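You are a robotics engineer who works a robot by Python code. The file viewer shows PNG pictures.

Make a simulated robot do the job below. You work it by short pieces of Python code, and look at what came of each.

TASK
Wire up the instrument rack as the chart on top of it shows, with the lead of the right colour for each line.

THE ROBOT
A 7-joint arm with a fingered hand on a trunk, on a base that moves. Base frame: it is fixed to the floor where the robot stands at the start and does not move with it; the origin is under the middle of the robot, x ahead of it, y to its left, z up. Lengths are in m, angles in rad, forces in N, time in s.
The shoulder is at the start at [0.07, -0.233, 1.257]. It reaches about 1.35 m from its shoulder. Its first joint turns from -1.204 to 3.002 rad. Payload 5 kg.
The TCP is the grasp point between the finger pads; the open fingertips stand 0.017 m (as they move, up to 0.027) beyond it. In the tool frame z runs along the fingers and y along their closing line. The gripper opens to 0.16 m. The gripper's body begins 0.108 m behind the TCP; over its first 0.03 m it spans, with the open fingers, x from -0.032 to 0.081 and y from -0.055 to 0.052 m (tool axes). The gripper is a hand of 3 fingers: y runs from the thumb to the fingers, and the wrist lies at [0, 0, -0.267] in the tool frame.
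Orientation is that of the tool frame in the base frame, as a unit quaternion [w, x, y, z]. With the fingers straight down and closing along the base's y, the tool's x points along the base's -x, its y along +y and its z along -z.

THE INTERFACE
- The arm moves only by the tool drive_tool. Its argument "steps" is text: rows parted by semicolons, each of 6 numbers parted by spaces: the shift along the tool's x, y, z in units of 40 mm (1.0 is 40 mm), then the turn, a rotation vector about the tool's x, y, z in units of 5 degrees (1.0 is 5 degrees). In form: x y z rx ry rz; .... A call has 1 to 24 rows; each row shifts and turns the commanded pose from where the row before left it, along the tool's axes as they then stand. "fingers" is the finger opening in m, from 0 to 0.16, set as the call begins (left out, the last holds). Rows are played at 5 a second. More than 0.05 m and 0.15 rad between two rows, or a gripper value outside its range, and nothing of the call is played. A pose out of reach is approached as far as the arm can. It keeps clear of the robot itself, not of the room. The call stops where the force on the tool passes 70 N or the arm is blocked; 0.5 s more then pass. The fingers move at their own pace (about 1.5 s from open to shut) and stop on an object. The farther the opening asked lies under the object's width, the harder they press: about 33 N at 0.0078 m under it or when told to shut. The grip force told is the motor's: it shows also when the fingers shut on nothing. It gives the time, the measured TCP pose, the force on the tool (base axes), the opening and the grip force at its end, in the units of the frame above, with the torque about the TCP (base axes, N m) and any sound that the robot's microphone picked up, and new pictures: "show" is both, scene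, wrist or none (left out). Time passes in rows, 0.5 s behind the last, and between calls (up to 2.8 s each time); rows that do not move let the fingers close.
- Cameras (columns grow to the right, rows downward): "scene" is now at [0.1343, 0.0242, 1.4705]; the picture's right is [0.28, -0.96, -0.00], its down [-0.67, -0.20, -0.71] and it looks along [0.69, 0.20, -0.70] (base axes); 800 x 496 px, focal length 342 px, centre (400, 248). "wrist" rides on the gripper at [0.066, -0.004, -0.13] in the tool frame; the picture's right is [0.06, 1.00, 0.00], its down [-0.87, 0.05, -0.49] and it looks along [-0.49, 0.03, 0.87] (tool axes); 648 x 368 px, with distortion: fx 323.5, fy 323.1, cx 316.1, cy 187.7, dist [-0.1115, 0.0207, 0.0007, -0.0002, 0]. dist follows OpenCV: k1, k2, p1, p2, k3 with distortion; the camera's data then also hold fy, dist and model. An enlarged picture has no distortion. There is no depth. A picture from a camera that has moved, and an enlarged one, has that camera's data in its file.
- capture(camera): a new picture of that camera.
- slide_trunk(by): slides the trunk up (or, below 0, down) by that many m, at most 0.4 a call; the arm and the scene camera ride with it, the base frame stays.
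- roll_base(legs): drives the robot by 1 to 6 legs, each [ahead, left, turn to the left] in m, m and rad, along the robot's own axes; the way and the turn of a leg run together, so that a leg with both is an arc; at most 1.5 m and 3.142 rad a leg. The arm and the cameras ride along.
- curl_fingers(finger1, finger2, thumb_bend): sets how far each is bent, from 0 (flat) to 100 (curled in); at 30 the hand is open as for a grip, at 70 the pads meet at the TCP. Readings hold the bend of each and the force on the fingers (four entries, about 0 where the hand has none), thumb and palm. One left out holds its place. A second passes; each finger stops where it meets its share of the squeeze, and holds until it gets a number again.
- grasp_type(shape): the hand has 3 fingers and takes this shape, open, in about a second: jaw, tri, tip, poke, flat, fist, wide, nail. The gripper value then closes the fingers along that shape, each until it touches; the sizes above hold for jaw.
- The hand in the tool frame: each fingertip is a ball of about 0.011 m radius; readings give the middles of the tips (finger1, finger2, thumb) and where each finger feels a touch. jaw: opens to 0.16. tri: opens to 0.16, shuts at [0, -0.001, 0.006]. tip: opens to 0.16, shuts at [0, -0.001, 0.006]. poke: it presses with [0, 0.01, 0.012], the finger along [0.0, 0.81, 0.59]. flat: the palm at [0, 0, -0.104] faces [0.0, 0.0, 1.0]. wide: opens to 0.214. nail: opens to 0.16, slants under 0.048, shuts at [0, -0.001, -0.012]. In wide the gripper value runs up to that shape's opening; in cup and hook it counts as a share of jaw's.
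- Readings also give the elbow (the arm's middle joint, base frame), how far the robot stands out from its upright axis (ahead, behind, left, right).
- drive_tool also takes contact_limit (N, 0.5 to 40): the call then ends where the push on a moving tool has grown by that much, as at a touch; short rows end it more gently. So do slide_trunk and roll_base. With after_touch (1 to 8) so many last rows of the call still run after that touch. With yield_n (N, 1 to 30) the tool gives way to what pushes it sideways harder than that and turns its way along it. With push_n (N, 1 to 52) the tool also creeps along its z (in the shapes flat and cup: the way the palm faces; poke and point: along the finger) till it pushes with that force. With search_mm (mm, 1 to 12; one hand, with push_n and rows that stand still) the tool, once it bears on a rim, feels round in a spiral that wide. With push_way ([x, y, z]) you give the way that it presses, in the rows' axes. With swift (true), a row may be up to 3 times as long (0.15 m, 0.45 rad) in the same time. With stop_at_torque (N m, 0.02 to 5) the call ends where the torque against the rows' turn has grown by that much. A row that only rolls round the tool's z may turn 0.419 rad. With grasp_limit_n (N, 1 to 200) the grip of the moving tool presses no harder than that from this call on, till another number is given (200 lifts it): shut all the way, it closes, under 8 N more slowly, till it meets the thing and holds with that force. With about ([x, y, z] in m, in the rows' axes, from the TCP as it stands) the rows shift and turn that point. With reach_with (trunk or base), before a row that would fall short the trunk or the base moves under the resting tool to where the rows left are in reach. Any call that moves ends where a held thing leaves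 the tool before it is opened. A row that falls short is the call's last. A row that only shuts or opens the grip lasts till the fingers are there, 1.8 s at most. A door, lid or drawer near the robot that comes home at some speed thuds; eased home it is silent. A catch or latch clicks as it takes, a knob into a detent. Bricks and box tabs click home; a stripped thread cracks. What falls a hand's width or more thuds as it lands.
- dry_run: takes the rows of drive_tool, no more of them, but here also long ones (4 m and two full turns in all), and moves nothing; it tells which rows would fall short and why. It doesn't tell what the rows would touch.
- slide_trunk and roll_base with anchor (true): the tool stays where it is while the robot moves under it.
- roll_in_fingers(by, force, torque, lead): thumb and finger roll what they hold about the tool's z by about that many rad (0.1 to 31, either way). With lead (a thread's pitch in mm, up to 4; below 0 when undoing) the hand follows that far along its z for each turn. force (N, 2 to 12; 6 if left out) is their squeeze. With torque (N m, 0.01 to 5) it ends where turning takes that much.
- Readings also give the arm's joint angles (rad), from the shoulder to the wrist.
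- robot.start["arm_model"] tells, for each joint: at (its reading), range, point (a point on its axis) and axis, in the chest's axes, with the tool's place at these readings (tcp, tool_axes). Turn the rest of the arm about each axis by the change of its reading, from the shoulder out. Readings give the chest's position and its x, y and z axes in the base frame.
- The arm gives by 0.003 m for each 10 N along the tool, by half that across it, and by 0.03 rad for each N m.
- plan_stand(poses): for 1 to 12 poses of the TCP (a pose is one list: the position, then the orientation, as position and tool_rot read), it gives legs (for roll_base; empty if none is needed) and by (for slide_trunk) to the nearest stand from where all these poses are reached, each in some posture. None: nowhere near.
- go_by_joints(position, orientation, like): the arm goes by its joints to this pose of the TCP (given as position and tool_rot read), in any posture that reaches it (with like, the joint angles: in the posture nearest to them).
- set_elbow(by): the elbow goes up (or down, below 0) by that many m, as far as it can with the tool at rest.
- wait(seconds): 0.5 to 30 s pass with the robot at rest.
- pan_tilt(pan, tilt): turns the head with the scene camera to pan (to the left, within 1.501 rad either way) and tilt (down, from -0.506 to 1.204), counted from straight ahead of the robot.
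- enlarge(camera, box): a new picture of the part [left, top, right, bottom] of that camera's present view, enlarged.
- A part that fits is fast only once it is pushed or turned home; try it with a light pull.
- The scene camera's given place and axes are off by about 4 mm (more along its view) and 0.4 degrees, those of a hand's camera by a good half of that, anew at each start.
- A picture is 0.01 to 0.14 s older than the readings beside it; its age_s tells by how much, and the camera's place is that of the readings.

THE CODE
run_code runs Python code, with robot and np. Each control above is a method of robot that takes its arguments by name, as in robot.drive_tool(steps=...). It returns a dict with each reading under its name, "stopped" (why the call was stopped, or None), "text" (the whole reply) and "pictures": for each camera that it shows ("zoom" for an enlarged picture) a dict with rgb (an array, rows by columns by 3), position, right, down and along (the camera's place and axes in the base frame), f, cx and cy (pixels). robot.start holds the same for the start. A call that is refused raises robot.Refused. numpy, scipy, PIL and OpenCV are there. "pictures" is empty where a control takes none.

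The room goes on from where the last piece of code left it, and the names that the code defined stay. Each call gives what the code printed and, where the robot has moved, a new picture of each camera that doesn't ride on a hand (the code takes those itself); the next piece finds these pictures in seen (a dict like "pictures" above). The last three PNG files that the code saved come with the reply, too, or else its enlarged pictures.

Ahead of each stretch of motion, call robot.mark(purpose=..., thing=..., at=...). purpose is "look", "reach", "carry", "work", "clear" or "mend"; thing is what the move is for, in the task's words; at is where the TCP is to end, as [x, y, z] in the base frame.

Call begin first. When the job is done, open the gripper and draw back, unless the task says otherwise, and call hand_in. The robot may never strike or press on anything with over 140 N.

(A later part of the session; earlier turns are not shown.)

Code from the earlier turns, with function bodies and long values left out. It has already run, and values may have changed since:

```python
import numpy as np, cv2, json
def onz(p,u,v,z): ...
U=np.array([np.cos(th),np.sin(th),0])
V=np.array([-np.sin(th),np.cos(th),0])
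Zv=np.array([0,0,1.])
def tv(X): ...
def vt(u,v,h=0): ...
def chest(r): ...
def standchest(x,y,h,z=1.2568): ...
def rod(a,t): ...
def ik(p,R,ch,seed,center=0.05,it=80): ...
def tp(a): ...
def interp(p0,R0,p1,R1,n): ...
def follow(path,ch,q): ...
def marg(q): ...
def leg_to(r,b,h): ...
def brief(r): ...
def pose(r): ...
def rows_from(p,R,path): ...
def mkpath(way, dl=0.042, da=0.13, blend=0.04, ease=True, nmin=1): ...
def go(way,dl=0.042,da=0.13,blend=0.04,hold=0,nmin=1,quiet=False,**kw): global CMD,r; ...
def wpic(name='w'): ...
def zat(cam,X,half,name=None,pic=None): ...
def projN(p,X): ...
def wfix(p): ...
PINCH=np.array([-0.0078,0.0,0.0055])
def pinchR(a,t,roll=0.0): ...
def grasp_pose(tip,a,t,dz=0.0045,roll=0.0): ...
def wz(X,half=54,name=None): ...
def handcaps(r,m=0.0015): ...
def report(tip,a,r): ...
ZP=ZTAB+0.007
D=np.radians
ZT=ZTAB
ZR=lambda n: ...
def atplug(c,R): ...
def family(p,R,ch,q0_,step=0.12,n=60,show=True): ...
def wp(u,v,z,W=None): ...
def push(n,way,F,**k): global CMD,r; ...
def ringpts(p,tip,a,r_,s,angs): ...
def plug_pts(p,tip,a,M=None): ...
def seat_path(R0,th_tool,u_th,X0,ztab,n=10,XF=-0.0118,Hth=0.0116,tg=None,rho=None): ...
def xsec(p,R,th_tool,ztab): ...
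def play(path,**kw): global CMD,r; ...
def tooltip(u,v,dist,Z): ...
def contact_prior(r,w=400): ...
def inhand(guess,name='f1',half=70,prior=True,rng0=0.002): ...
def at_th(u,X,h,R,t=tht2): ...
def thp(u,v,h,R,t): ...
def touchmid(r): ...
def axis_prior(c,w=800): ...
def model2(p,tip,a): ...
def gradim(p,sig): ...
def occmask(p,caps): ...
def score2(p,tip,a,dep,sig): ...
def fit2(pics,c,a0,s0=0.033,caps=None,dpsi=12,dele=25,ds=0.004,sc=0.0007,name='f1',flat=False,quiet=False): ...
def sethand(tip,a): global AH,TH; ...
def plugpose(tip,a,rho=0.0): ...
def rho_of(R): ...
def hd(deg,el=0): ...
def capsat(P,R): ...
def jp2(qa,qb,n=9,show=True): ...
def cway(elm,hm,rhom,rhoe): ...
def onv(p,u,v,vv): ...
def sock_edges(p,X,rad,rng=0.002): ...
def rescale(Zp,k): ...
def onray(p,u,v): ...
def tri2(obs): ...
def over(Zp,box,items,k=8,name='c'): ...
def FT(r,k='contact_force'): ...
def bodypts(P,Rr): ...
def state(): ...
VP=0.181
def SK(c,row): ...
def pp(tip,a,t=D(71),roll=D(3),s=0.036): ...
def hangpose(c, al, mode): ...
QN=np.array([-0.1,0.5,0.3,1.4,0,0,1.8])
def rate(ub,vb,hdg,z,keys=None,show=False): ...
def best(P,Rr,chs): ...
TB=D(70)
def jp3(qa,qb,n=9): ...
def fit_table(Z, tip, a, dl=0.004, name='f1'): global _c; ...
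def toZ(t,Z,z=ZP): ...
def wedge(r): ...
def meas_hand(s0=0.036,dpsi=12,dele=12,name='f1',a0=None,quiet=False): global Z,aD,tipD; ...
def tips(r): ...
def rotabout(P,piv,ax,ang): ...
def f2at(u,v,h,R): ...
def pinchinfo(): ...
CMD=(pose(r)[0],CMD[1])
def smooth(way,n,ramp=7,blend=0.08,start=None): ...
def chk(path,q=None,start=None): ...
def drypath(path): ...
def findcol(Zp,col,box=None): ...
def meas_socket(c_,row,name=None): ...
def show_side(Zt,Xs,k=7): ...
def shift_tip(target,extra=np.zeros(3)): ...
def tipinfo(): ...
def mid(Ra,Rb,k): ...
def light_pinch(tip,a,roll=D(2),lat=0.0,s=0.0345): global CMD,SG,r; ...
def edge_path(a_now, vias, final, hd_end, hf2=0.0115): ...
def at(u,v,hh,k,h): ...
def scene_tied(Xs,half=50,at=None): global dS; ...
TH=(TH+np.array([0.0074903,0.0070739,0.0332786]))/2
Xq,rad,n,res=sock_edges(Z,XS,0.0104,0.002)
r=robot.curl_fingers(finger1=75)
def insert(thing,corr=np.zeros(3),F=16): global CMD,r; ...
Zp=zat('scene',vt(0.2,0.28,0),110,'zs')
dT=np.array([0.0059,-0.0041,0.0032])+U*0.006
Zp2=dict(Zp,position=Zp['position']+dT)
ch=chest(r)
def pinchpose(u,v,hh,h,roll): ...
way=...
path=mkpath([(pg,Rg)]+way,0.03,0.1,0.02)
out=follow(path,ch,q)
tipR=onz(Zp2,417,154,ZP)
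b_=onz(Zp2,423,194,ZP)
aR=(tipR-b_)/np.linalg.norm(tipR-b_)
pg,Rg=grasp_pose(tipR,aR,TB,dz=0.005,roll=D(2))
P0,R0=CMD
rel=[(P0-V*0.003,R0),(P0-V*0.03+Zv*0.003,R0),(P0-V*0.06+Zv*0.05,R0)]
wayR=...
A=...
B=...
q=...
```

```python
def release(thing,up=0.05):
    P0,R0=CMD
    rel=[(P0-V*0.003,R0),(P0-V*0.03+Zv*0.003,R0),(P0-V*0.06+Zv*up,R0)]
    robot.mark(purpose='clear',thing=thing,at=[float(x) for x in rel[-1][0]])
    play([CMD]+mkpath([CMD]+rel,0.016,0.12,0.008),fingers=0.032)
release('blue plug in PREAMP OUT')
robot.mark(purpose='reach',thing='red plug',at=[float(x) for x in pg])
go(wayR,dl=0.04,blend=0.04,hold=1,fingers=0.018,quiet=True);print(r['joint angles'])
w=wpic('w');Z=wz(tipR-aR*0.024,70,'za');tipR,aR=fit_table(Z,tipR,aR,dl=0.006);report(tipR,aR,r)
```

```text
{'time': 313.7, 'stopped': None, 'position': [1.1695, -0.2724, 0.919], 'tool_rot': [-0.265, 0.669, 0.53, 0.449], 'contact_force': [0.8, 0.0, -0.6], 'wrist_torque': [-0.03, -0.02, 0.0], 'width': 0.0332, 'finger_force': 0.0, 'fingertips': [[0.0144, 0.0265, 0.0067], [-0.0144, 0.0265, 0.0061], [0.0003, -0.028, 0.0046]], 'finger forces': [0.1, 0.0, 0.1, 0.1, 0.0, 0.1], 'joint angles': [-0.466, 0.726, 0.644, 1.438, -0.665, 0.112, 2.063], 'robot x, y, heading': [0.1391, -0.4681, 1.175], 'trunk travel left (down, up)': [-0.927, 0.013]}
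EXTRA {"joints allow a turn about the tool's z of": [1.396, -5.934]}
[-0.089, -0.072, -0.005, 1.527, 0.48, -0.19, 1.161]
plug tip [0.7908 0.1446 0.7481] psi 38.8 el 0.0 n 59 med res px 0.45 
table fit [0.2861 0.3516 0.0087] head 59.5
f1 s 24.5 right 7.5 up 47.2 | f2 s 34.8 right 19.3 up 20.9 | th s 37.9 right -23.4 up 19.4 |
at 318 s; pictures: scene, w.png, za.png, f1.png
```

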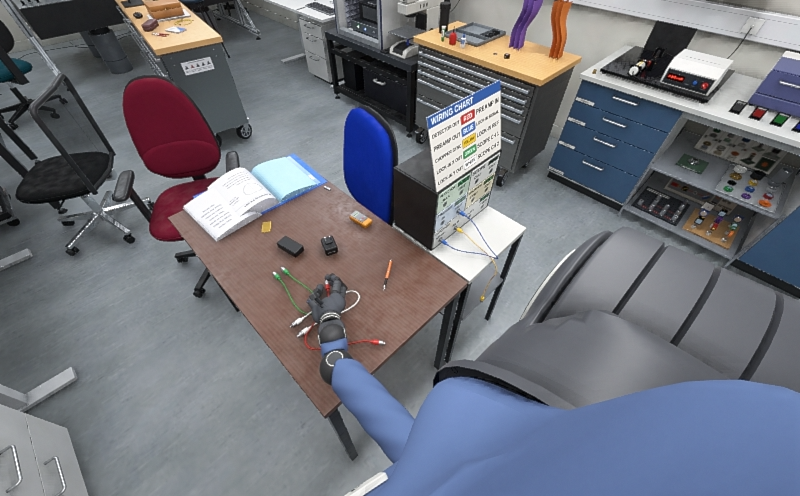

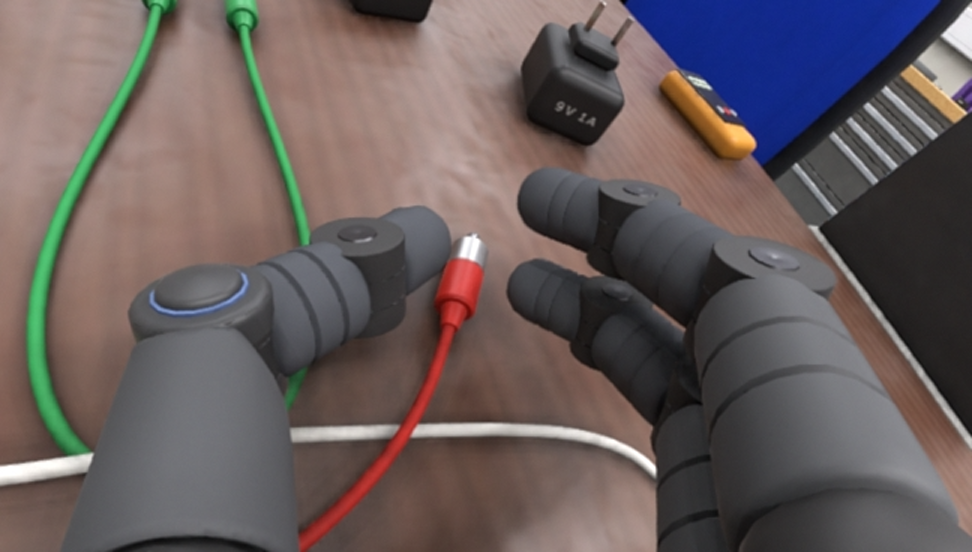

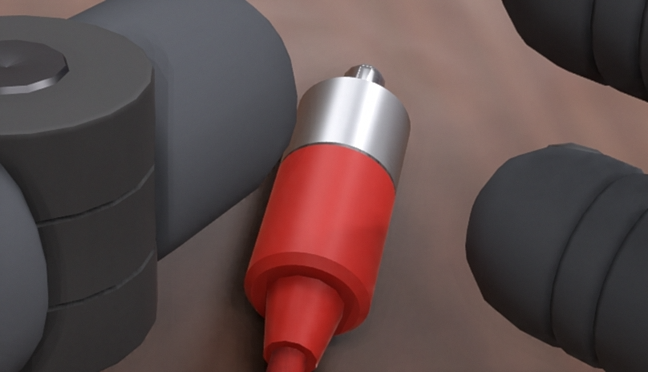

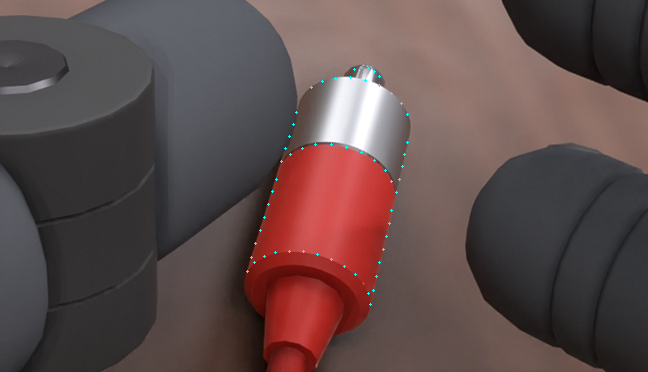

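```python
tipR=toZ(tipR-aR*0.02,Z)+aR*0.02
light_pinch(tipR,aR,s=0.036)
Z=wz(tipR-aR*0.024,70,'za');tipR,aR=fit_table(Z,tipR,aR,dl=0.003);report(tipR,aR,r)
```

```text
f1 s 24.1 right 7.9 up 32.7 | f2 s 34.6 right 19.5 up 6.3 | th s 37.7 right -22.0 up 6.8 | 
[-0.2  0.6  4.3] [0.0, 0.0, 0.0, 0.1, 0.4, 0.0]
f1 s 25.5 right 9.3 up 32.0 | f2 s 35.6 right 17.4 up 4.2 | th s 36.0 right -12.2 up 8.3 | 
bend [65.0, 68.0, 70.0] f2 [0.2842 0.3133 0.0112] th [0.2586 0.3279 0.0153] forces [0.0, 7.0, 0.0, 0.0, 5.7, 0.0] [ 0.6 -0.3  1.6]
  touches [None, array([0.2798, 0.3177, 0.0072]), array([0.2665, 0.3229, 0.0118])]
  wedge 27  touch dist 0.0149 tip dist 0.0298
plug tip [0.7953 0.1442 0.7465] psi 39.7 el 0.0 n 31 med res px 0.64 
table fit [0.2904 0.3528 0.007 ] head 60.4
f1 s 27.2 right 6.2 up 32.0 | f2 s 37.4 right 14.2 up 4.2 | th s 37.4 right -15.3 up 8.3 |
at 322 s; pictures: scene, za.png, f1.png
```

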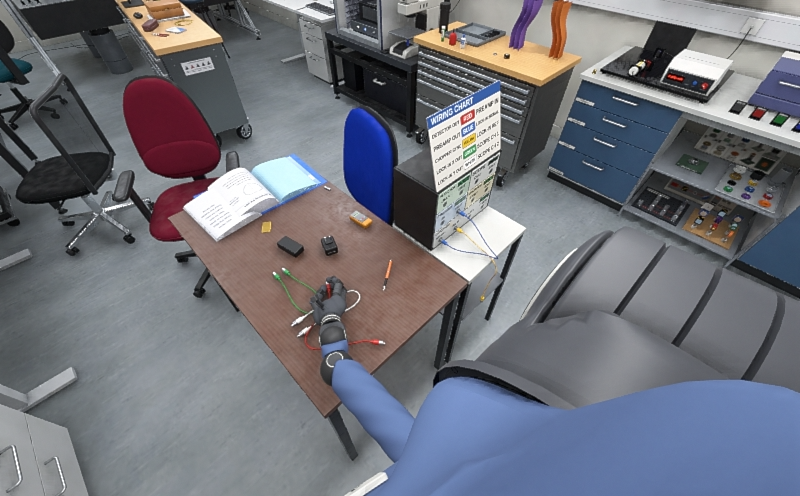

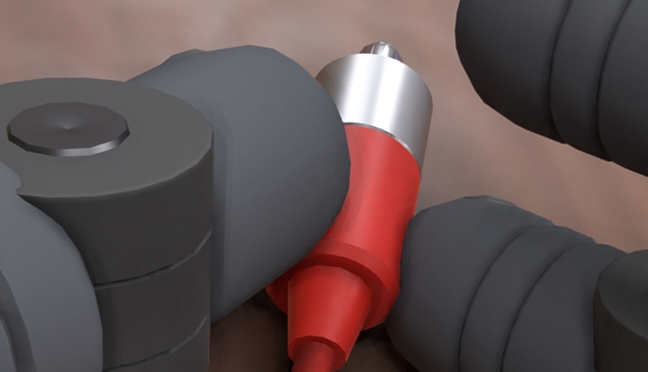

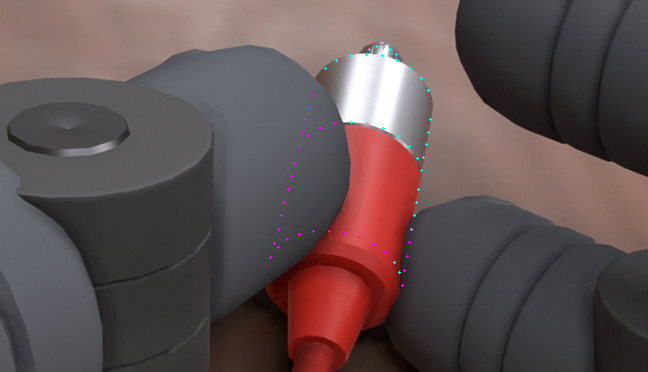

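```python
F=tips(r);CMD=(pose(r)[0],CMD[1])
path=[rotabout(CMD,F[1],aR,D(-2*k)) for k in (1,2,3)];path+=[path[-1]]*2
r=robot.drive_tool(steps='; '.join(rows_from(*CMD,path)),push_n=9,push_way=[float(x) for x in CMD[1].T@(-Zv)]);CMD=(pose(r)[0],path[-1][1]);report(tipR,aR,r);pinchinfo();print(r['wrist_torque'],r['stopped'])
```

```text
f1 s 26.5 right 3.7 up 33.1 | f2 s 37.0 right 14.2 up 6.2 | th s 38.7 right -16.5 up 7.7 | 
bend [65.0, 68.0, 70.0] f2 [0.2844 0.3137 0.0132] th [0.2569 0.3274 0.0147] forces [0.0, 6.5, 0.0, 0.0, 7.5, 0.1] [-1.2 -0.6 10.5]
  touches [None, array([0.2769, 0.3171, 0.0115]), array([0.2646, 0.324 , 0.0113])]
  wedge 17  touch dist 0.0141 tip dist 0.0308
[0.0, 0.54, 0.05] None
at 323 s; pictures: scene
```

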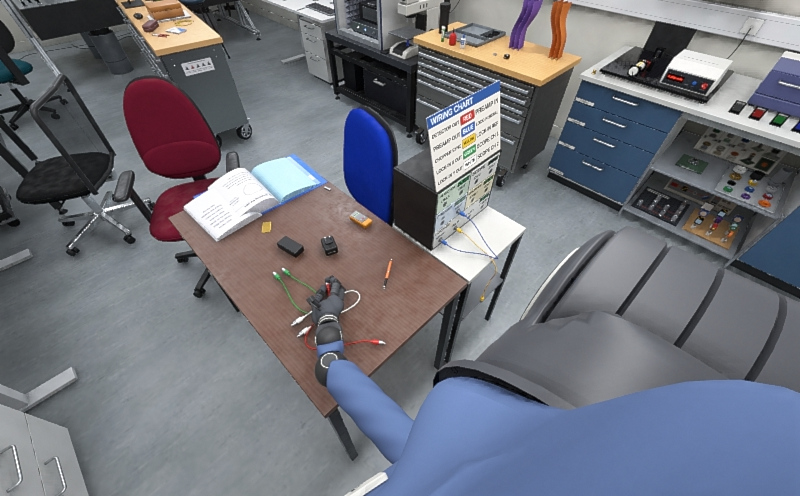

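```python
Ft=np.array(r['fingertips']);cm=(Ft[1]+Ft[2])/2;R0=CMD[1];h0=60.4
F=tips(r);d_=F[1]-F[2];rl0=np.degrees(np.arcsin(d_[2]/np.linalg.norm(d_)));print(rl0)
def atR(u,v,hh,h,line):   # line: wanted slope of thumb->f2 line in degrees
    Rr=rod(hd(hh),D(rl0-line))@rod(Zv,D(hh-h0))@R0;return (vt(u,v,h)-Rr@cm,Rr)
c0=tv((F[1]+F[2])/2)
way=[atR(c0[0],c0[1]-0.004,59,0.036,-5),atR(0.315,0.13,36,0.038,-6),atR(0.43,0.04,12,0.036,-6),atR(0.54,0.001,0,0.02,-6)]
p1,m1=smooth(way,20,ramp=3,blend=0.025);print(m1);chk(p1)
if drypath(p1):
    robot.mark(purpose='carry',thing='red plug',at=[float(x) for x in way[-1][0]])
    play(p1+[p1[-1]]);pinchinfo();w=wpic('w')
```

```text
-2.7709992022661925
0.5506680707264802
  max err 0.0000 min marg 0.23 end q [-0.04 -0.17  0.35  1.51  1.19 -0.15  1.21]
  dry: every row is in reach
{'time': 328.3, 'stopped': None, 'position': [0.9046, -0.2695, 0.7609], 'tool_rot': [0.234, 0.818, 0.031, 0.525], 'contact_force': [0.1, 0.2, 0.4], 'wrist_torque': [0.0, 0.03, -0.01], 'width': 0.0205, 'finger_force': 5.0, 'fingertips': [[0.0154, 0.0194, 0.007], [-0.0147, 0.0144, 0.0075], [0.0002, -0.012, 0.0033]], 'finger forces': [0.0, 5.1, 0.1, 0.1, 4.8, 0.0], 'joint angles': [-0.059, -0.131, 0.3, 1.496, 1.225, -0.188, 1.244], 'robot x, y, heading': [0.1391, -0.4681, 1.175], 'trunk travel left (down, up)': [-0.927, 0.013]}
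EXTRA {'touch': [None, [-0.0134, 0.0055, 0.007], [-0.0066, -0.0055, 0.0062]], "joints allow a turn about the tool's z of": [0.175, -4.363]}
bend [65.0, 68.0, 69.0] f2 [ 0.5432 -0.015   0.0124] th [0.5405 0.0153 0.0155] forces [0.0, 5.1, 0.1, 0.1, 4.8, 0.0] [0.  0.2 0.4]
  touches [None, array([ 0.542 , -0.0064,  0.01  ]), array([0.5419, 0.0064, 0.0115])]
  wedge 20  touch dist 0.0130 tip dist 0.0306
at 329 s; pictures: scene, w.png
```

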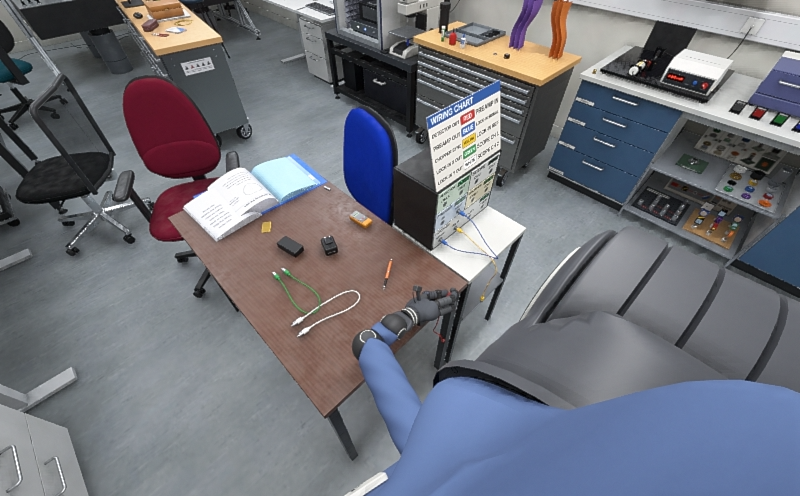

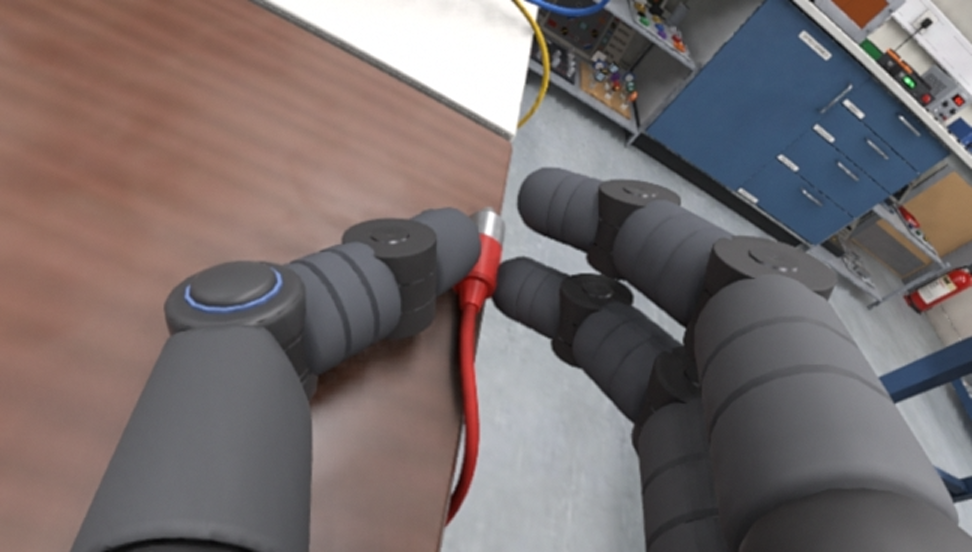

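```python
Wn=wfix(w);print('edge',[tv(wp(a,b,ZT)).round(4) for a,b in ((511,150),(503,200),(461,425),(443,545))])
Z=wz(touchmid(r)+U*0.012,70,'za');c=touchmid(r)
tipD,aD=fit2([Z],c-Zv*0.002,U,s0=0.036,caps=handcaps(r,-0.002),dpsi=12,dele=14,ds=0.004,sc=0.001,name='f1');report(tipD,aD,r)
p,R=pose(r);Ft=np.array(r['fingertips']);F=tips(r);d_=F[1]-F[2];rl0=np.degrees(np.arcsin(d_[2]/np.linalg.norm(d_)));off=CMD[0]-p;print(rl0,off)
def atT(v,h,line):
    Rr=rod(U,D(rl0-line))@CMD[1];return (vt(tv(F[2])[0],v,h)-Rr@Ft[2]+off,Rr)
W=[atT(0.0135,0.0132,-9),atT(0.013,0.0112,-16.5)]
for P,Rr in W:print(tv(P-off+Rr@Ft[1]),tv(P-off+Rr@(Ft[1]+[-0.008,0.003,0.012])))
drypath(mkpath([CMD]+W,0.004,0.03,0))
```

```text
edge [array([ 0.6333, -0.0049,  0.    ]), array([ 0.5957, -0.0054,  0.    ]), array([ 0.4961, -0.0053,  0.    ]), array([ 0.4652, -0.0064,  0.    ])]
fit: tv [0.5761 0.0028 0.0067] head 1.4 el 1.0 s 34.1 off -2.0 -2.7 n 39 res 0.60 sd deg [0.3 0.3]
f1 s 22.8 right 8.7 up 33.8 | f2 s 33.1 right 17.1 up 6.4 | th s 35.1 right -13.3 up 9.4 | 
-5.702477713425846 [-0.0012  0.0019  0.0059]
[ 0.5433 -0.0166  0.0085] [ 0.5524 -0.0225 -0.0015]
[ 0.5433 -0.0162  0.0026] [ 0.5524 -0.0207 -0.008 ]
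  dry: every row is in reach
at 335 s; pictures: scene, za.png, f1.png
```

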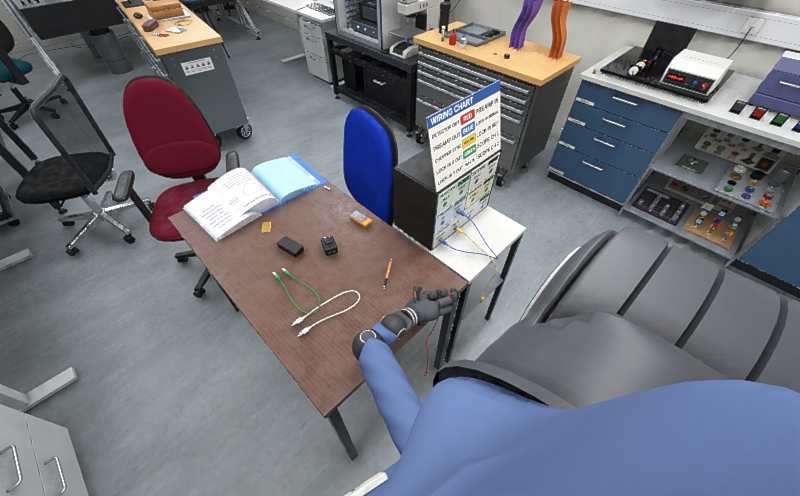

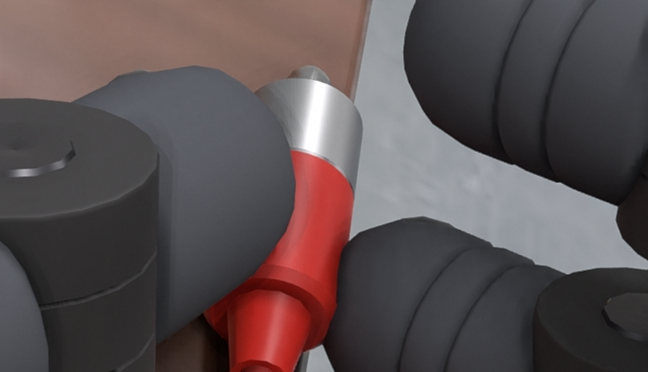

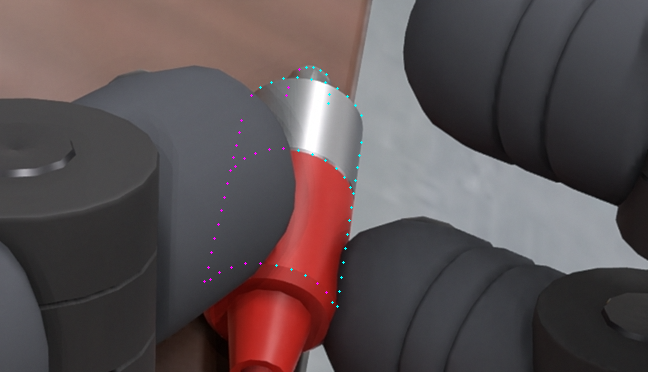

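```python
W=[atT(0.014,0.013,-9),atT(0.0132,0.0105,-16.5)]
go(W,dl=0.003,da=0.035,blend=0,hold=1,quiet=True,contact_limit=18);print(r['stopped']);pinchinfo()
F=tips(r);Z=wz((F[1]+F[2])/2+U*0.012,70,'za')
```

```text
stopped in row 8: the held thing left the tool; the commanded pose is now the measured one
bend [65.0, 68.0, 69.0] f2 [ 0.5425 -0.0149  0.0058] th [0.5405 0.0153 0.0131] forces [0.1, 6.5, 0.1, 0.0, 5.2, 0.1] [-0.   0.1  2. ]
  touches [None, array([ 0.5406, -0.0071,  0.0066]), array([0.542 , 0.0075, 0.0091])]
  wedge 11  touch dist 0.0149 tip dist 0.0312
at 341 s; pictures: scene, za.png
```

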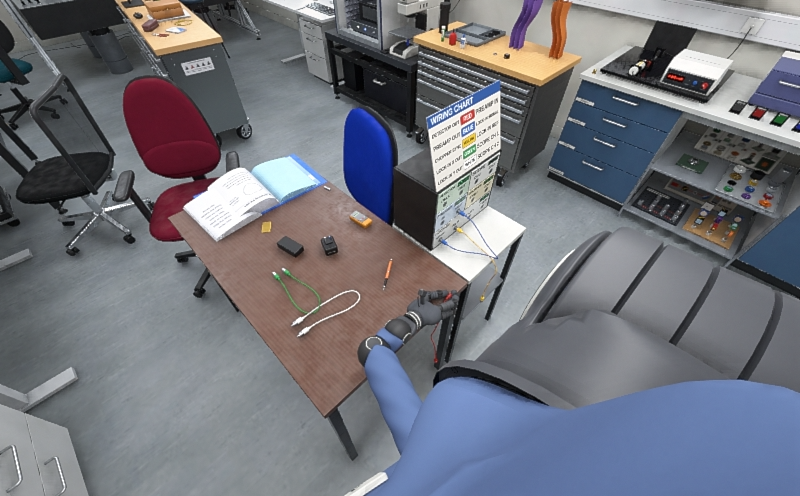

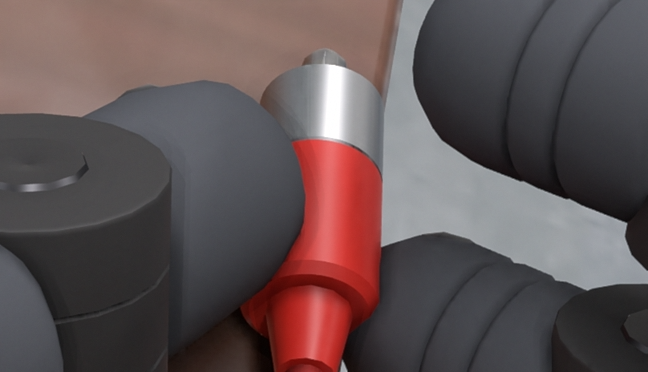

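```python
F=tips(r);CMD=pose(r)
P1=rotabout(CMD,F[2],U,D(2.5))
go([(P1[0]-V*0.0018-Zv*0.0022,P1[1])],dl=0.002,da=0.03,hold=1,quiet=True,contact_limit=15);print(r['stopped']);pinchinfo()
```

```text
stopped in row 4: the held thing left the tool; the commanded pose is now the measured one
bend [65.0, 69.0, 70.0] f2 [ 0.5394 -0.0156  0.0045] th [0.5406 0.0146 0.0125] forces [0.1, 6.3, 0.0, 0.0, 6.3, 0.1] [-0.6 -0.9  1.2]
  touches [None, array([ 0.5394, -0.0086,  0.0063]), array([0.5434, 0.0081, 0.0082])]
  wedge 14  touch dist 0.0172 tip dist 0.0312
at 346 s; pictures: scene
```

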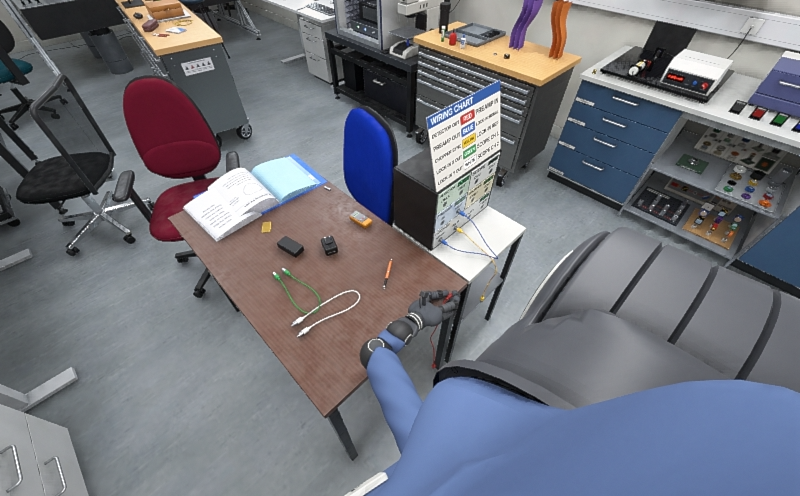

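```python
CMD=pose(r);F=tips(r);c=(F[1]+F[2])/2
P2=rotabout(CMD,c,Zv,D(8));P2=rotabout(P2,c,hd(8),D(-4))
go([(CMD[0]+Zv*0.012,CMD[1]),(P2[0]+Zv*0.028+V*0.022+U*0.01,P2[1])],dl=0.01,da=0.06,blend=0.005,quiet=True,grasp_limit_n=33);print(r['stopped']);pinchinfo()
if wedge(r)[0]<10:
    r=robot.curl_fingers(finger2=80,thumb_bend=76);pinchinfo();print(r['fingertips'])
    meas_hand(a0=hd(14),s0=0.034,dpsi=14,dele=14)
```

```text
None
bend [65.0, 68.0, 69.0] f2 [0.5548 0.0069 0.0329] th [0.5489 0.0365 0.0389] forces [0.0, 6.5, 0.0, 0.0, 6.3, 0.0] [ 0.3 -0.3 -1.1]
  touches [None, array([0.5517, 0.0137, 0.0339]), array([0.5523, 0.0279, 0.0365])]
  wedge 4  touch dist 0.0144 tip dist 0.0308
bend [65.0, 67.0, 70.0] f2 [0.556  0.0039 0.0333] th [0.548  0.0327 0.0409] forces [0.1, 17.4, 0.1, 0.1, 17.3, 0.0] [-0.4 -1.  -0.9]
  touches [None, array([0.5535, 0.0111, 0.0348]), array([0.5513, 0.0246, 0.0388])]
  wedge 2  touch dist 0.0143 tip dist 0.0308
[[0.0154, 0.0194, 0.007], [-0.0149, 0.017, 0.0072], [0.0, -0.0094, 0.0018]]
fit: tv [0.5852 0.0276 0.0412] head 16.9 el 9.8 s 34.3 off -0.4 -1.1 n 47 res 0.84 sd deg [0.2 0.3]
f1 s 20.6 right 8.6 up 23.9 | f2 s 35.7 right 14.2 up -1.9 | th s 33.7 right -15.6 up 5.5 | 
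in hand mm [ 8.2635  5.0645 35.488 ] [0.5011 0.0315 0.8648] angle to z 30.1
half wedge 2 nail s 7.5
at 353 s; pictures: scene, za.png, f1.png
```

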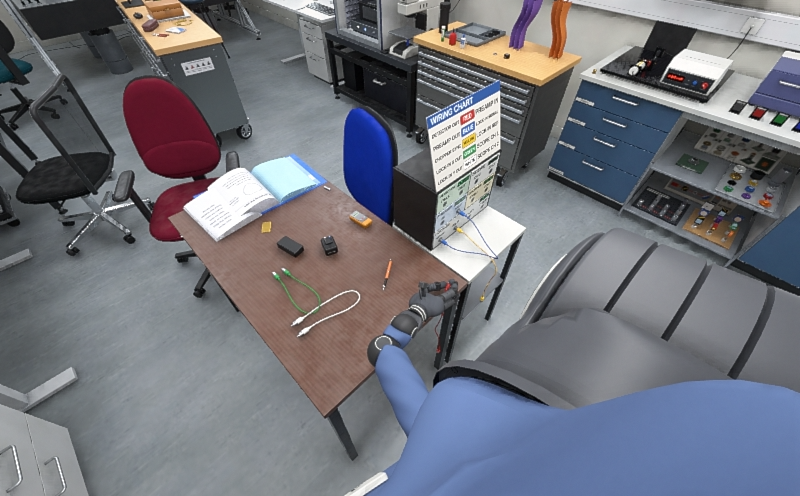

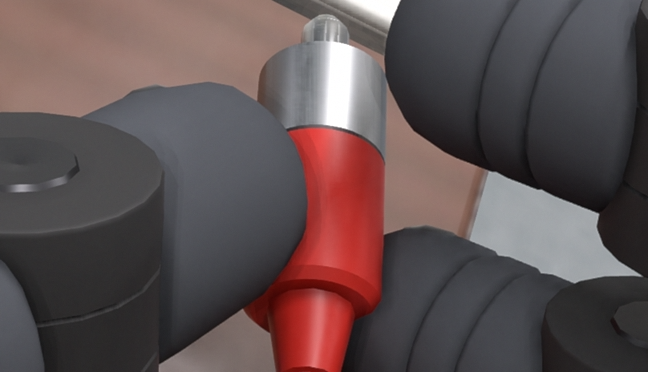

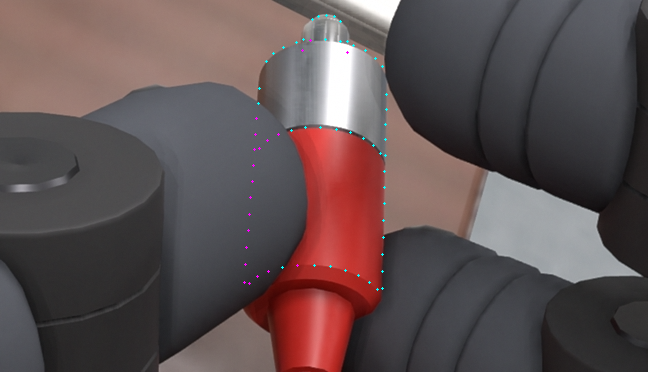

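```python
p,R=pose(r);rho0=rho_of(R);print(np.degrees(rho0))
L=[plugpose(vt(0.63,0.02,0.10),hd(35,6),rho0*0.7),plugpose(vt(0.71,0.025,0.145),hd(68,2),rho0*0.2),plugpose(vt(0.715,0.06,0.14),hd(88),0),plugpose(SK(0,1)-V*0.05+Zv*0.003,V,0)]
p1,m1=smooth(L,22,ramp=6,blend=0.04);print(m1);chk(p1)
if drypath(p1+[plugpose(SK(0,1)+V*0.01,V,0)]):
    robot.mark(purpose='carry',thing='red plug to PREAMP IN',at=[float(x) for x in p1[-1][0]])
    play(p1+[p1[-1]]);tipinfo()
    w=wpic('w');XS=meas_socket(0,1);TH0=TH.copy()
    meas_hand(s0=0.034,dpsi=6,dele=8)
```

```text
-13.400833968435876
0.6067764110654601
  max err 0.0000 min marg 0.31 end q [-0.31  0.47  0.79  1.52 -0.9  -0.15  1.93]
  dry: every row is in reach
{'time': 359.8, 'stopped': None, 'position': [1.0904, -0.2421, 0.8758], 'tool_rot': [-0.273, 0.696, 0.515, 0.42], 'contact_force': [-0.6, 0.1, -0.1], 'wrist_torque': [-0.02, -0.02, -0.03], 'width': 0.0178, 'finger_force': 16.9, 'fingertips': [[0.0154, 0.0194, 0.007], [-0.0149, 0.017, 0.0072], [0.0, -0.0094, 0.0018]], 'finger forces': [0.1, 17.4, 0.0, 0.0, 17.3, 0.0], 'joint angles': [-0.607, 0.812, 0.407, 1.58, -0.361, 0.068, 2.304], 'robot x, y, heading': [0.1391, -0.4681, 1.175], 'trunk travel left (down, up)': [-0.927, 0.013]}
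EXTRA {'touch': [None, [-0.012, 0.0098, 0.0047], [-0.0048, -0.0025, 0.0038]], "joints allow a turn about the tool's z of": [1.396, -5.934]}
tip [0.7074 0.1308 0.126 ] F [-0.6 -0.1 -0.1] ff [0.1, 17.4, 0.0, 0.0, 17.3, 0.0]  None 1.175
socket (0, 1) [0.7055 0.181  0.1235] rad 0.01034 n 48 vs grid mm [-0.5 -0.  -0.3]
fit: tv [0.7084 0.1314 0.127 ] head 89.0 el 1.1 s 36.7 off 0.6 -0.1 n 46 res 0.48 sd deg [0.2 0.3]
f1 s 20.6 right 13.4 up 20.5 | f2 s 36.1 right 13.2 up -5.6 | th s 34.4 right -14.1 up 8.5 | 
in hand mm [ 9.337   6.0437 35.4509] [0.5122 0.0531 0.8572] angle to z 31.0
half wedge 7 nail s 7.6
at 362 s; pictures: scene, w.png, za.png, f1.png
```

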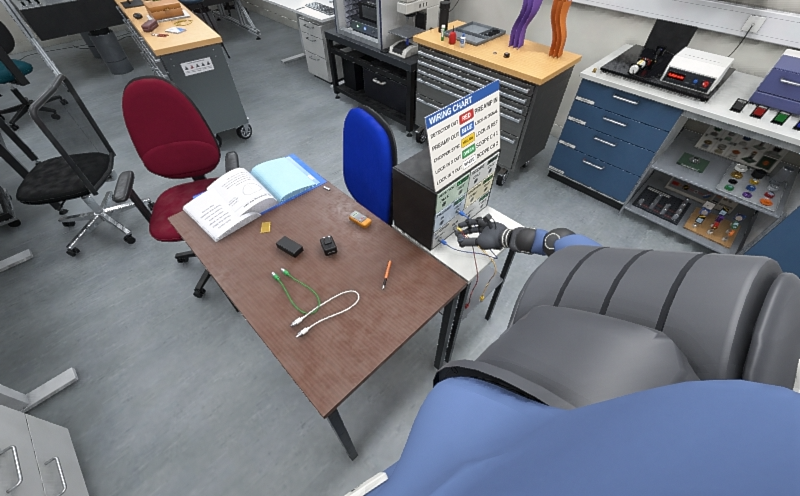

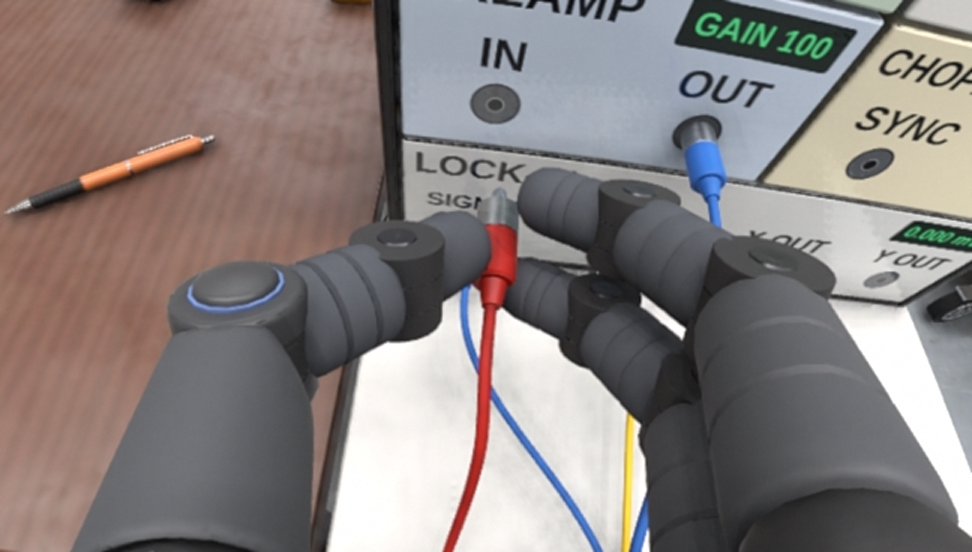

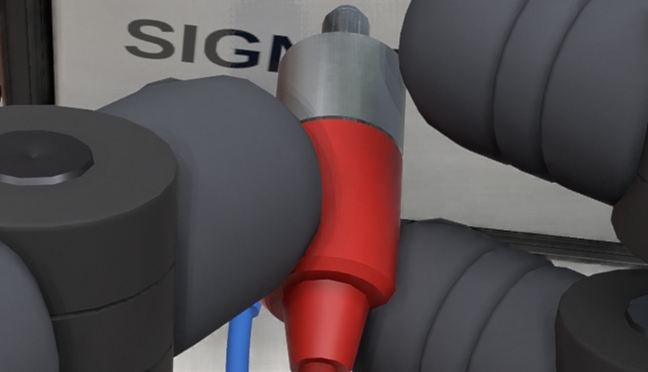

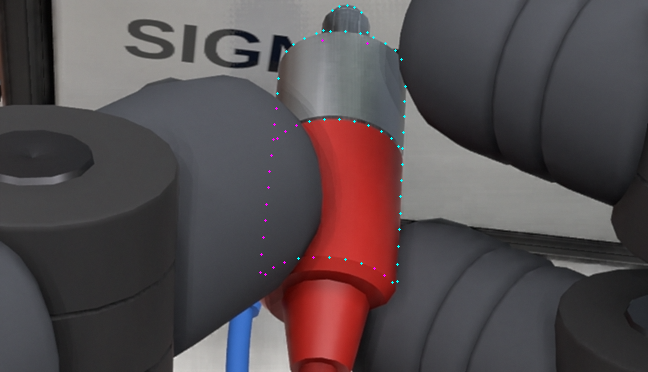

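```python
def approach(XS):
    global r,Z,Xq
    P1=shift_tip(XS-V*0.011)
    go([(P1[0]-V*0.012,P1[1]),P1],dl=0.015,blend=0.008,hold=1,quiet=True);tipinfo()
    Z=wz(XS-V*0.015,70,'za');p,R=pose(r)
    Xq,rad,n,res=sock_edges(Z,XS,0.0104,0.002);print('socket now',tv(Xq),rad,n,'socket-tip mm',((tv(Xq)-tv(p+R@TH))*1e3).round(1))
    cc=projN(Z,Xq)[0].astype(int)
    over(Z,(max(0,cc[0]-130),max(0,cc[1]-90),cc[0]+130,min(372,cc[1]+220)),[(model2(Z,p+R@TH,R@AH)[0],(0,255,0)),(p+R@TH+V*np.linspace(0,VP-tv(p+R@TH)[1],4)[:,None],(255,0,0))],k=2,name='d')
def tuck():
    global r
    r=robot.curl_fingers(finger1=75);print(r['fingertips'],r['finger forces'])
approach(XS);tuck()
Zt=scene_tied(Xq,67);print(show_side(Zt,Xq,k=9))
```

```text
tip [0.704  0.1695 0.1234] F [-0.   0.3 -0.8] ff [0.1, 17.5, 0.0, 0.0, 17.3, 0.1]  None 1.175
socket now [0.706  0.181  0.1236] 0.010250373072336045 48 socket-tip mm [ 1.9 11.5  0.2]
[[0.0148, 0.0038, 0.0013], [-0.0149, 0.017, 0.0072], [0.0, -0.0094, 0.0018]] [0.0, 17.1, 0.0, 0.0, 18.5, 0.0]
scene tie [ 1.  -0.4  0.7] 0.01049 46
((379, 229, 472, 309), 9)
at 368 s; pictures: scene, d.png, zs.png, c.png
```

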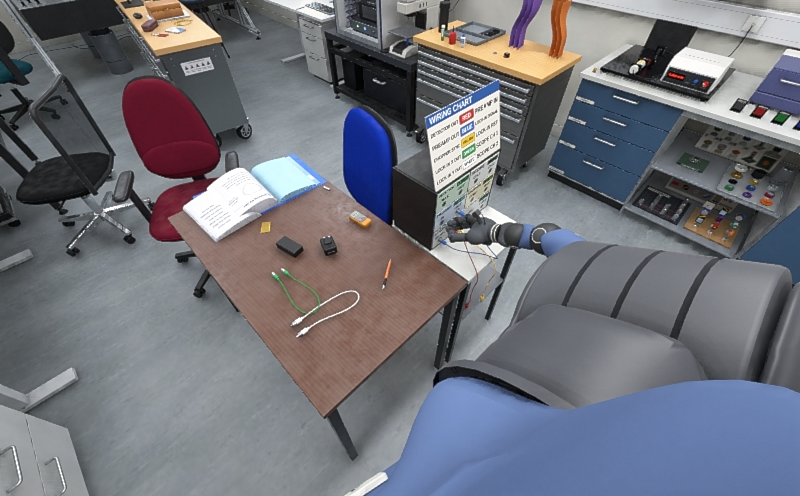

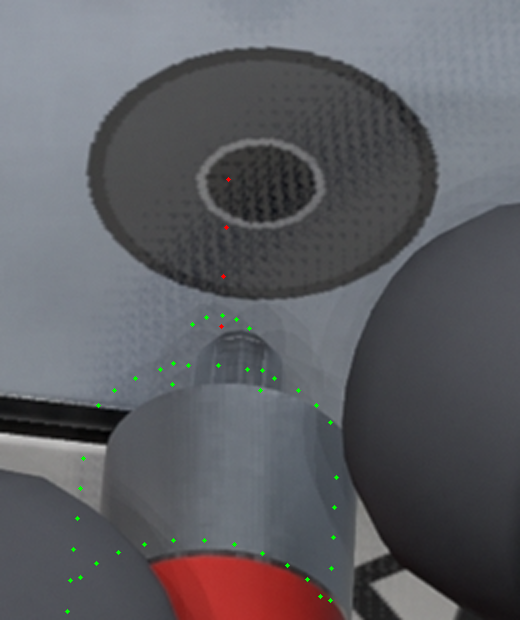

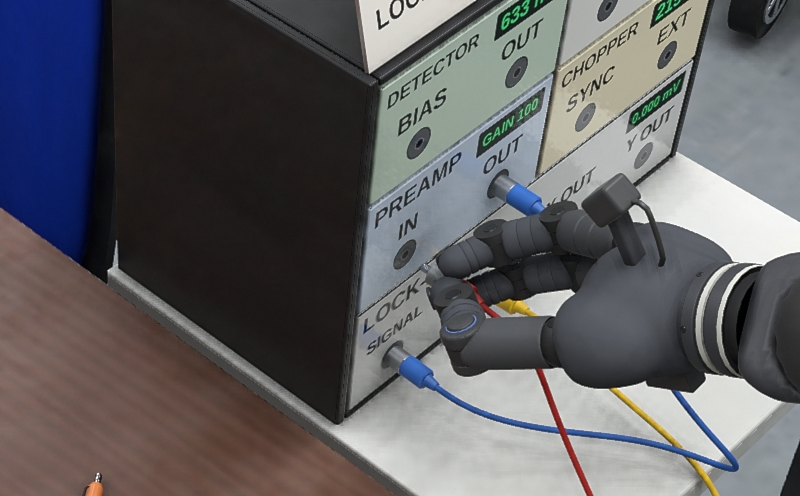

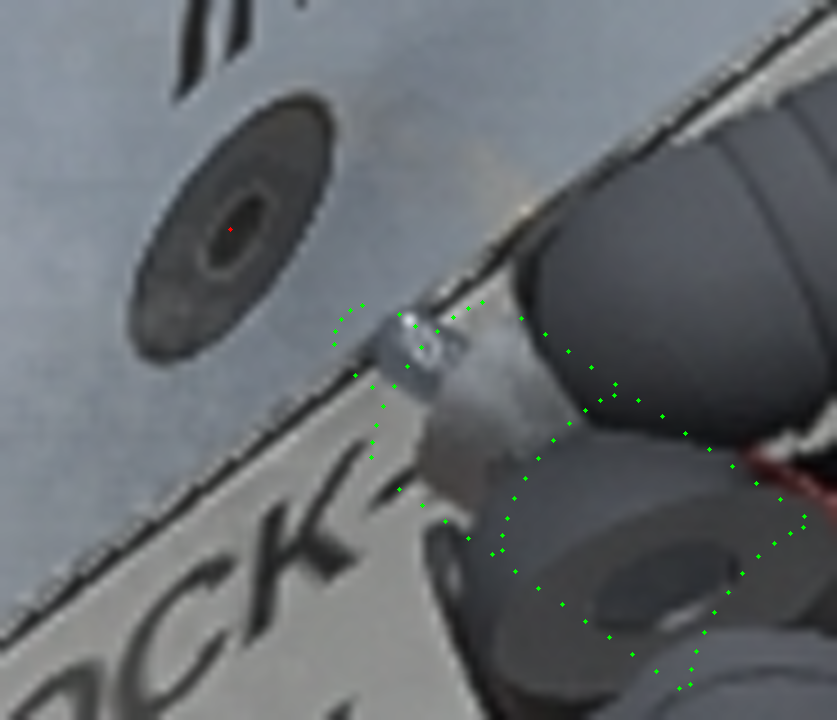

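```python
print(Z['along'],w['along'],Z['cx'],Z['cy'])
TH=TH-AH*0.002
ok=insert('red plug into PREAMP IN',U*0.0009-Zv*0.0006)
Zt=scene_tied(Xq,67)
```

```text
[ 0.2368  0.4577 -0.857 ] [ 0.2394  0.4564 -0.857 ] 245.1 456.9
tip [0.7062 0.1847 0.1213] F [-0.9 -1.1 -0.9] ff [0.0, 17.3, 0.0, 0.0, 19.9, 0.0]  stopped in row 7: the force on the tool changed by as much as was asked; the commanded pose now lies on the row's line, as far along as the tool got 1.177
tip [0.7066 0.192  0.1215] F [ -0.  -10.4   0.9] ff [0.0, 18.5, 0.1, 0.1, 21.4, 0.1] snap None 1.175
tip [0.706  0.1893 0.1234] F [-0.6  4.9 -0.4] ff [0.0, 16.3, 0.0, 0.1, 17.2, 0.1]  None 1.177
scene tie [-0.7  0.3 -0.3] 0.0112 21
at 373 s; pictures: scene, zs.png
```

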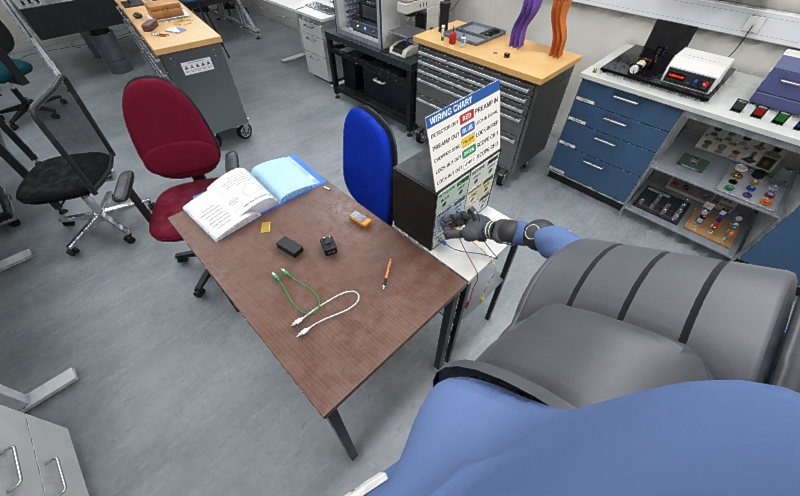

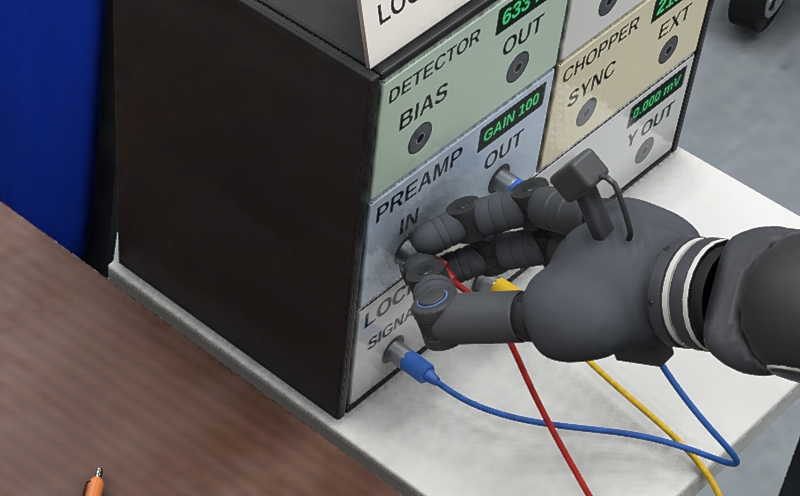

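```python
def rate_path(way,chs,q=None,nm=''):
    q=ik(*way[0],chs,QN if q is None else q)[0];out=follow(mkpath(way,0.05,0.15,0.02),chs,q)
    return '%s e%.3f m%.2f j6 %.1f..%.1f'%(nm,max(e for q,e in out),min(marg(q) for q,e in out),min(q[5] for q,e in out),max(q[5] for q,e in out))
def PP(u,v,h,hh,el=0,roll=0): return pp(vt(u,v,h),hd(hh,el),t=D(64),roll=D(roll),s=0.0)
Wwhite=[PP(0.13,0.245,0.012,176),PP(0.2,0,0.012,174,0,-16),PP(0.2,0.12,0.2,160,8),PP(0.18,0.25,0.54,145,15,15),PP(0.6,0.08,0.54,125,15,15),PP(0.97,0.0,0.5,95,8,15),PP(0.976,0,0.17,90,0,15),PP(0.976,0.155,0.034,90,0,15)]
WgreenL=[PP(0.2,0.485,0.012,90),PP(0.013,0.45,0.012,90,0,-16),PP(0.05,0.48,0.2,108,5),PP(0.06,0.48,0.54,125,15,15),PP(0.6,0.08,0.54,125,15,15),PP(0.886,0.0,0.5,95,8,15),PP(0.886,0,0.17,90,0,15),PP(0.886,0.155,0.034,90,0,15)]
WgreenR=[PP(0.2,0.485,0.012,90),PP(0.25,0.2,0.03,120),PP(0.32,0,0.012,174,0,-16),PP(0.4,0.0,0.15,150,5),PP(0.7,-0.05,0.2,110,5,15),PP(0.886,0,0.17,90,0,15),PP(0.886,0.155,0.034,90,0,15)]
for ub,vb in ((0.1,-0.5),(0.2,-0.5),(0.3,-0.5),(0.2,-0.58)):
  for z in (1.537,1.43):
    b=vt(ub,vb);chs=standchest(b[0],b[1],tp(88),z)
    print(ub,vb,z,'|',rate_path(Wwhite,chs,nm='W'),'|',rate_path(WgreenL,chs,nm='GL'),'|',rate_path(WgreenR,chs,nm='GR'));rate(ub,vb,88,z,keys=['h0in','h3in','h0out','h3out','c3r2'])
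```

```text
0.1 -0.5 1.537 | W e0.000 m0.31 j6 0.0..0.4 | GL e0.000 m0.29 j6 -0.6..0.3 | GR e0.000 m0.17 j6 -0.4..0.4
(0.1, -0.5, 88, 1.537) c3r2 0.78 h0in 0.89 h3in X h0out 0.97 h3out X
0.1 -0.5 1.43 | W e0.000 m0.24 j6 -0.0..0.4 | GL e0.000 m0.27 j6 -0.7..0.4 | GR e0.000 m0.10 j6 -0.6..0.4
(0.1, -0.5, 88, 1.43) c3r2 0.66 h0in 0.71 h3in 0.69 h0out 0.85 h3out 0.73
0.2 -0.5 1.537 | W e0.000 m0.19 j6 -0.2..0.3 | GL e0.000 m0.14 j6 -0.6..0.2 | GR e0.000 m0.31 j6 -0.4..0.3
(0.2, -0.5, 88, 1.537) c3r2 0.82 h0in 0.80 h3in 0.61 h0out 0.93 h3out 0.62
0.2 -0.5 1.43 | W e0.000 m0.12 j6 -0.2..0.2 | GL e0.000 m0.14 j6 -0.8..0.2 | GR e0.000 m0.24 j6 -0.6..0.2
(0.2, -0.5, 88, 1.43) c3r2 0.68 h0in 0.79 h3in 0.70 h0out 0.83 h3out 0.82
0.3 -0.5 1.537 | W e0.000 m0.09 j6 -0.4..0.2 | GL e0.001 m0.00 j6 -0.9..-0.0 | GR e0.000 m0.36 j6 -0.4..0.2
(0.3, -0.5, 88, 1.537) c3r2 0.75 h0in 0.74 h3in 0.90 h0out 0.92 h3out 0.91
0.3 -0.5 1.43 | W e0.000 m0.01 j6 -0.4..0.1 | GL e0.000 m0.01 j6 -0.8..-0.0 | GR e0.000 m0.21 j6 -0.6..0.1
(0.3, -0.5, 88, 1.43) c3r2 0.59 h0in 0.73 h3in 0.73 h0out 0.84 h3out 0.86
0.2 -0.58 1.537 | W e0.000 m0.33 j6 -0.1..0.4 | GL e0.001 m0.02 j6 -0.8..0.1 | GR e0.000 m0.38 j6 -0.3..0.3
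(0.2, -0.58, 88, 1.537) c3r2 0.87 h0in 0.79 h3in 0.31 h0out 0.96 h3out 0.33
0.2 -0.58 1.43 | W e0.000 m0.27 j6 -0.2..0.3 | GL e0.000 m0.18 j6 -0.7..0.1 | GR e0.000 m0.22 j6 -0.6..0.2
(0.2, -0.58, 88, 1.43) c3r2 0.74 h0in 0.78 h3in 0.70 h0out 0.84 h3out 0.78
at 373 s; pictures: none, as the robot has not moved
```

```python
release('red plug in PREAMP IN',up=0.06)
b=vt(0.2,-0.55);leg=leg_to(r,b,tp(88));print(leg)
robot.mark(purpose='reach',thing='white plug',at=[float(x) for x in vt(0.13,0.245,0.02)])
go([(vt(0.62,0.06,0.24),rod(Zv,D(20))@CMD[1])],quiet=True,fingers=0.016)
r=robot.roll_base(legs=[leg],anchor=True);brief(r);CMD=pose(r)
print(tv([*r['robot x, y, heading'][:2],ZT]),tv(CMD[0]))
r=robot.pan_tilt(pan=-0.5,tilt=0.85)
```

```text
{'time': 375.4, 'stopped': None, 'position': [1.0862, -0.242, 0.9312], 'tool_rot': [-0.272, 0.697, 0.514, 0.42], 'contact_force': [-1.0, 0.8, 0.0], 'wrist_torque': [0.02, 0.0, -0.02], 'width': 0.032, 'finger_force': 0.0, 'fingertips': [[0.0158, 0.0264, 0.0063], [-0.0153, 0.0266, 0.0062], [-0.0003, -0.0267, 0.0049]], 'finger forces': [0.0, 0.1, 0.0, 0.0, 0.0, 0.0], 'joint angles': [-0.674, 0.827, 0.499, 1.679, -0.401, 0.019, 2.363], 'robot x, y, heading': [0.1391, -0.4681, 1.175], 'trunk travel left (down, up)': [-0.927, 0.013]}
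EXTRA {"joints allow a turn about the tool's z of": [1.222, -5.934]}
[-0.08740277495220268, -0.3101958638304604, -0.00039341340781628986]
{'time': 383.4, 'stopped': None, 'position': [0.9939, -0.2485, 0.9797], 'tool_rot': [-0.342, 0.598, 0.627, 0.365], 'contact_force': [0.3, 0.7, -0.3], 'wrist_torque': [-0.01, 0.01, -0.02], 'width': 0.0151, 'finger_force': 0.2, 'fingertips': [[0.0158, 0.0184, 0.006], [-0.0151, 0.0175, 0.0059], [0.0, -0.0197, 0.0046]], 'finger forces': [0.1, 0.1, 0.0, 0.1, 0.0, 0.0], 'joint angles': [-0.49, 0.782, 0.127, 2.121, -0.426, -0.323, 2.299], 'robot x, y, heading': [0.3858, -0.6677, 1.177], 'trunk travel left (down, up)': [-0.928, 0.012]}
[ 0.1944 -0.5514  0.    ] [0.615  0.0557 0.2402]
at 385 s; pictures: scene
```

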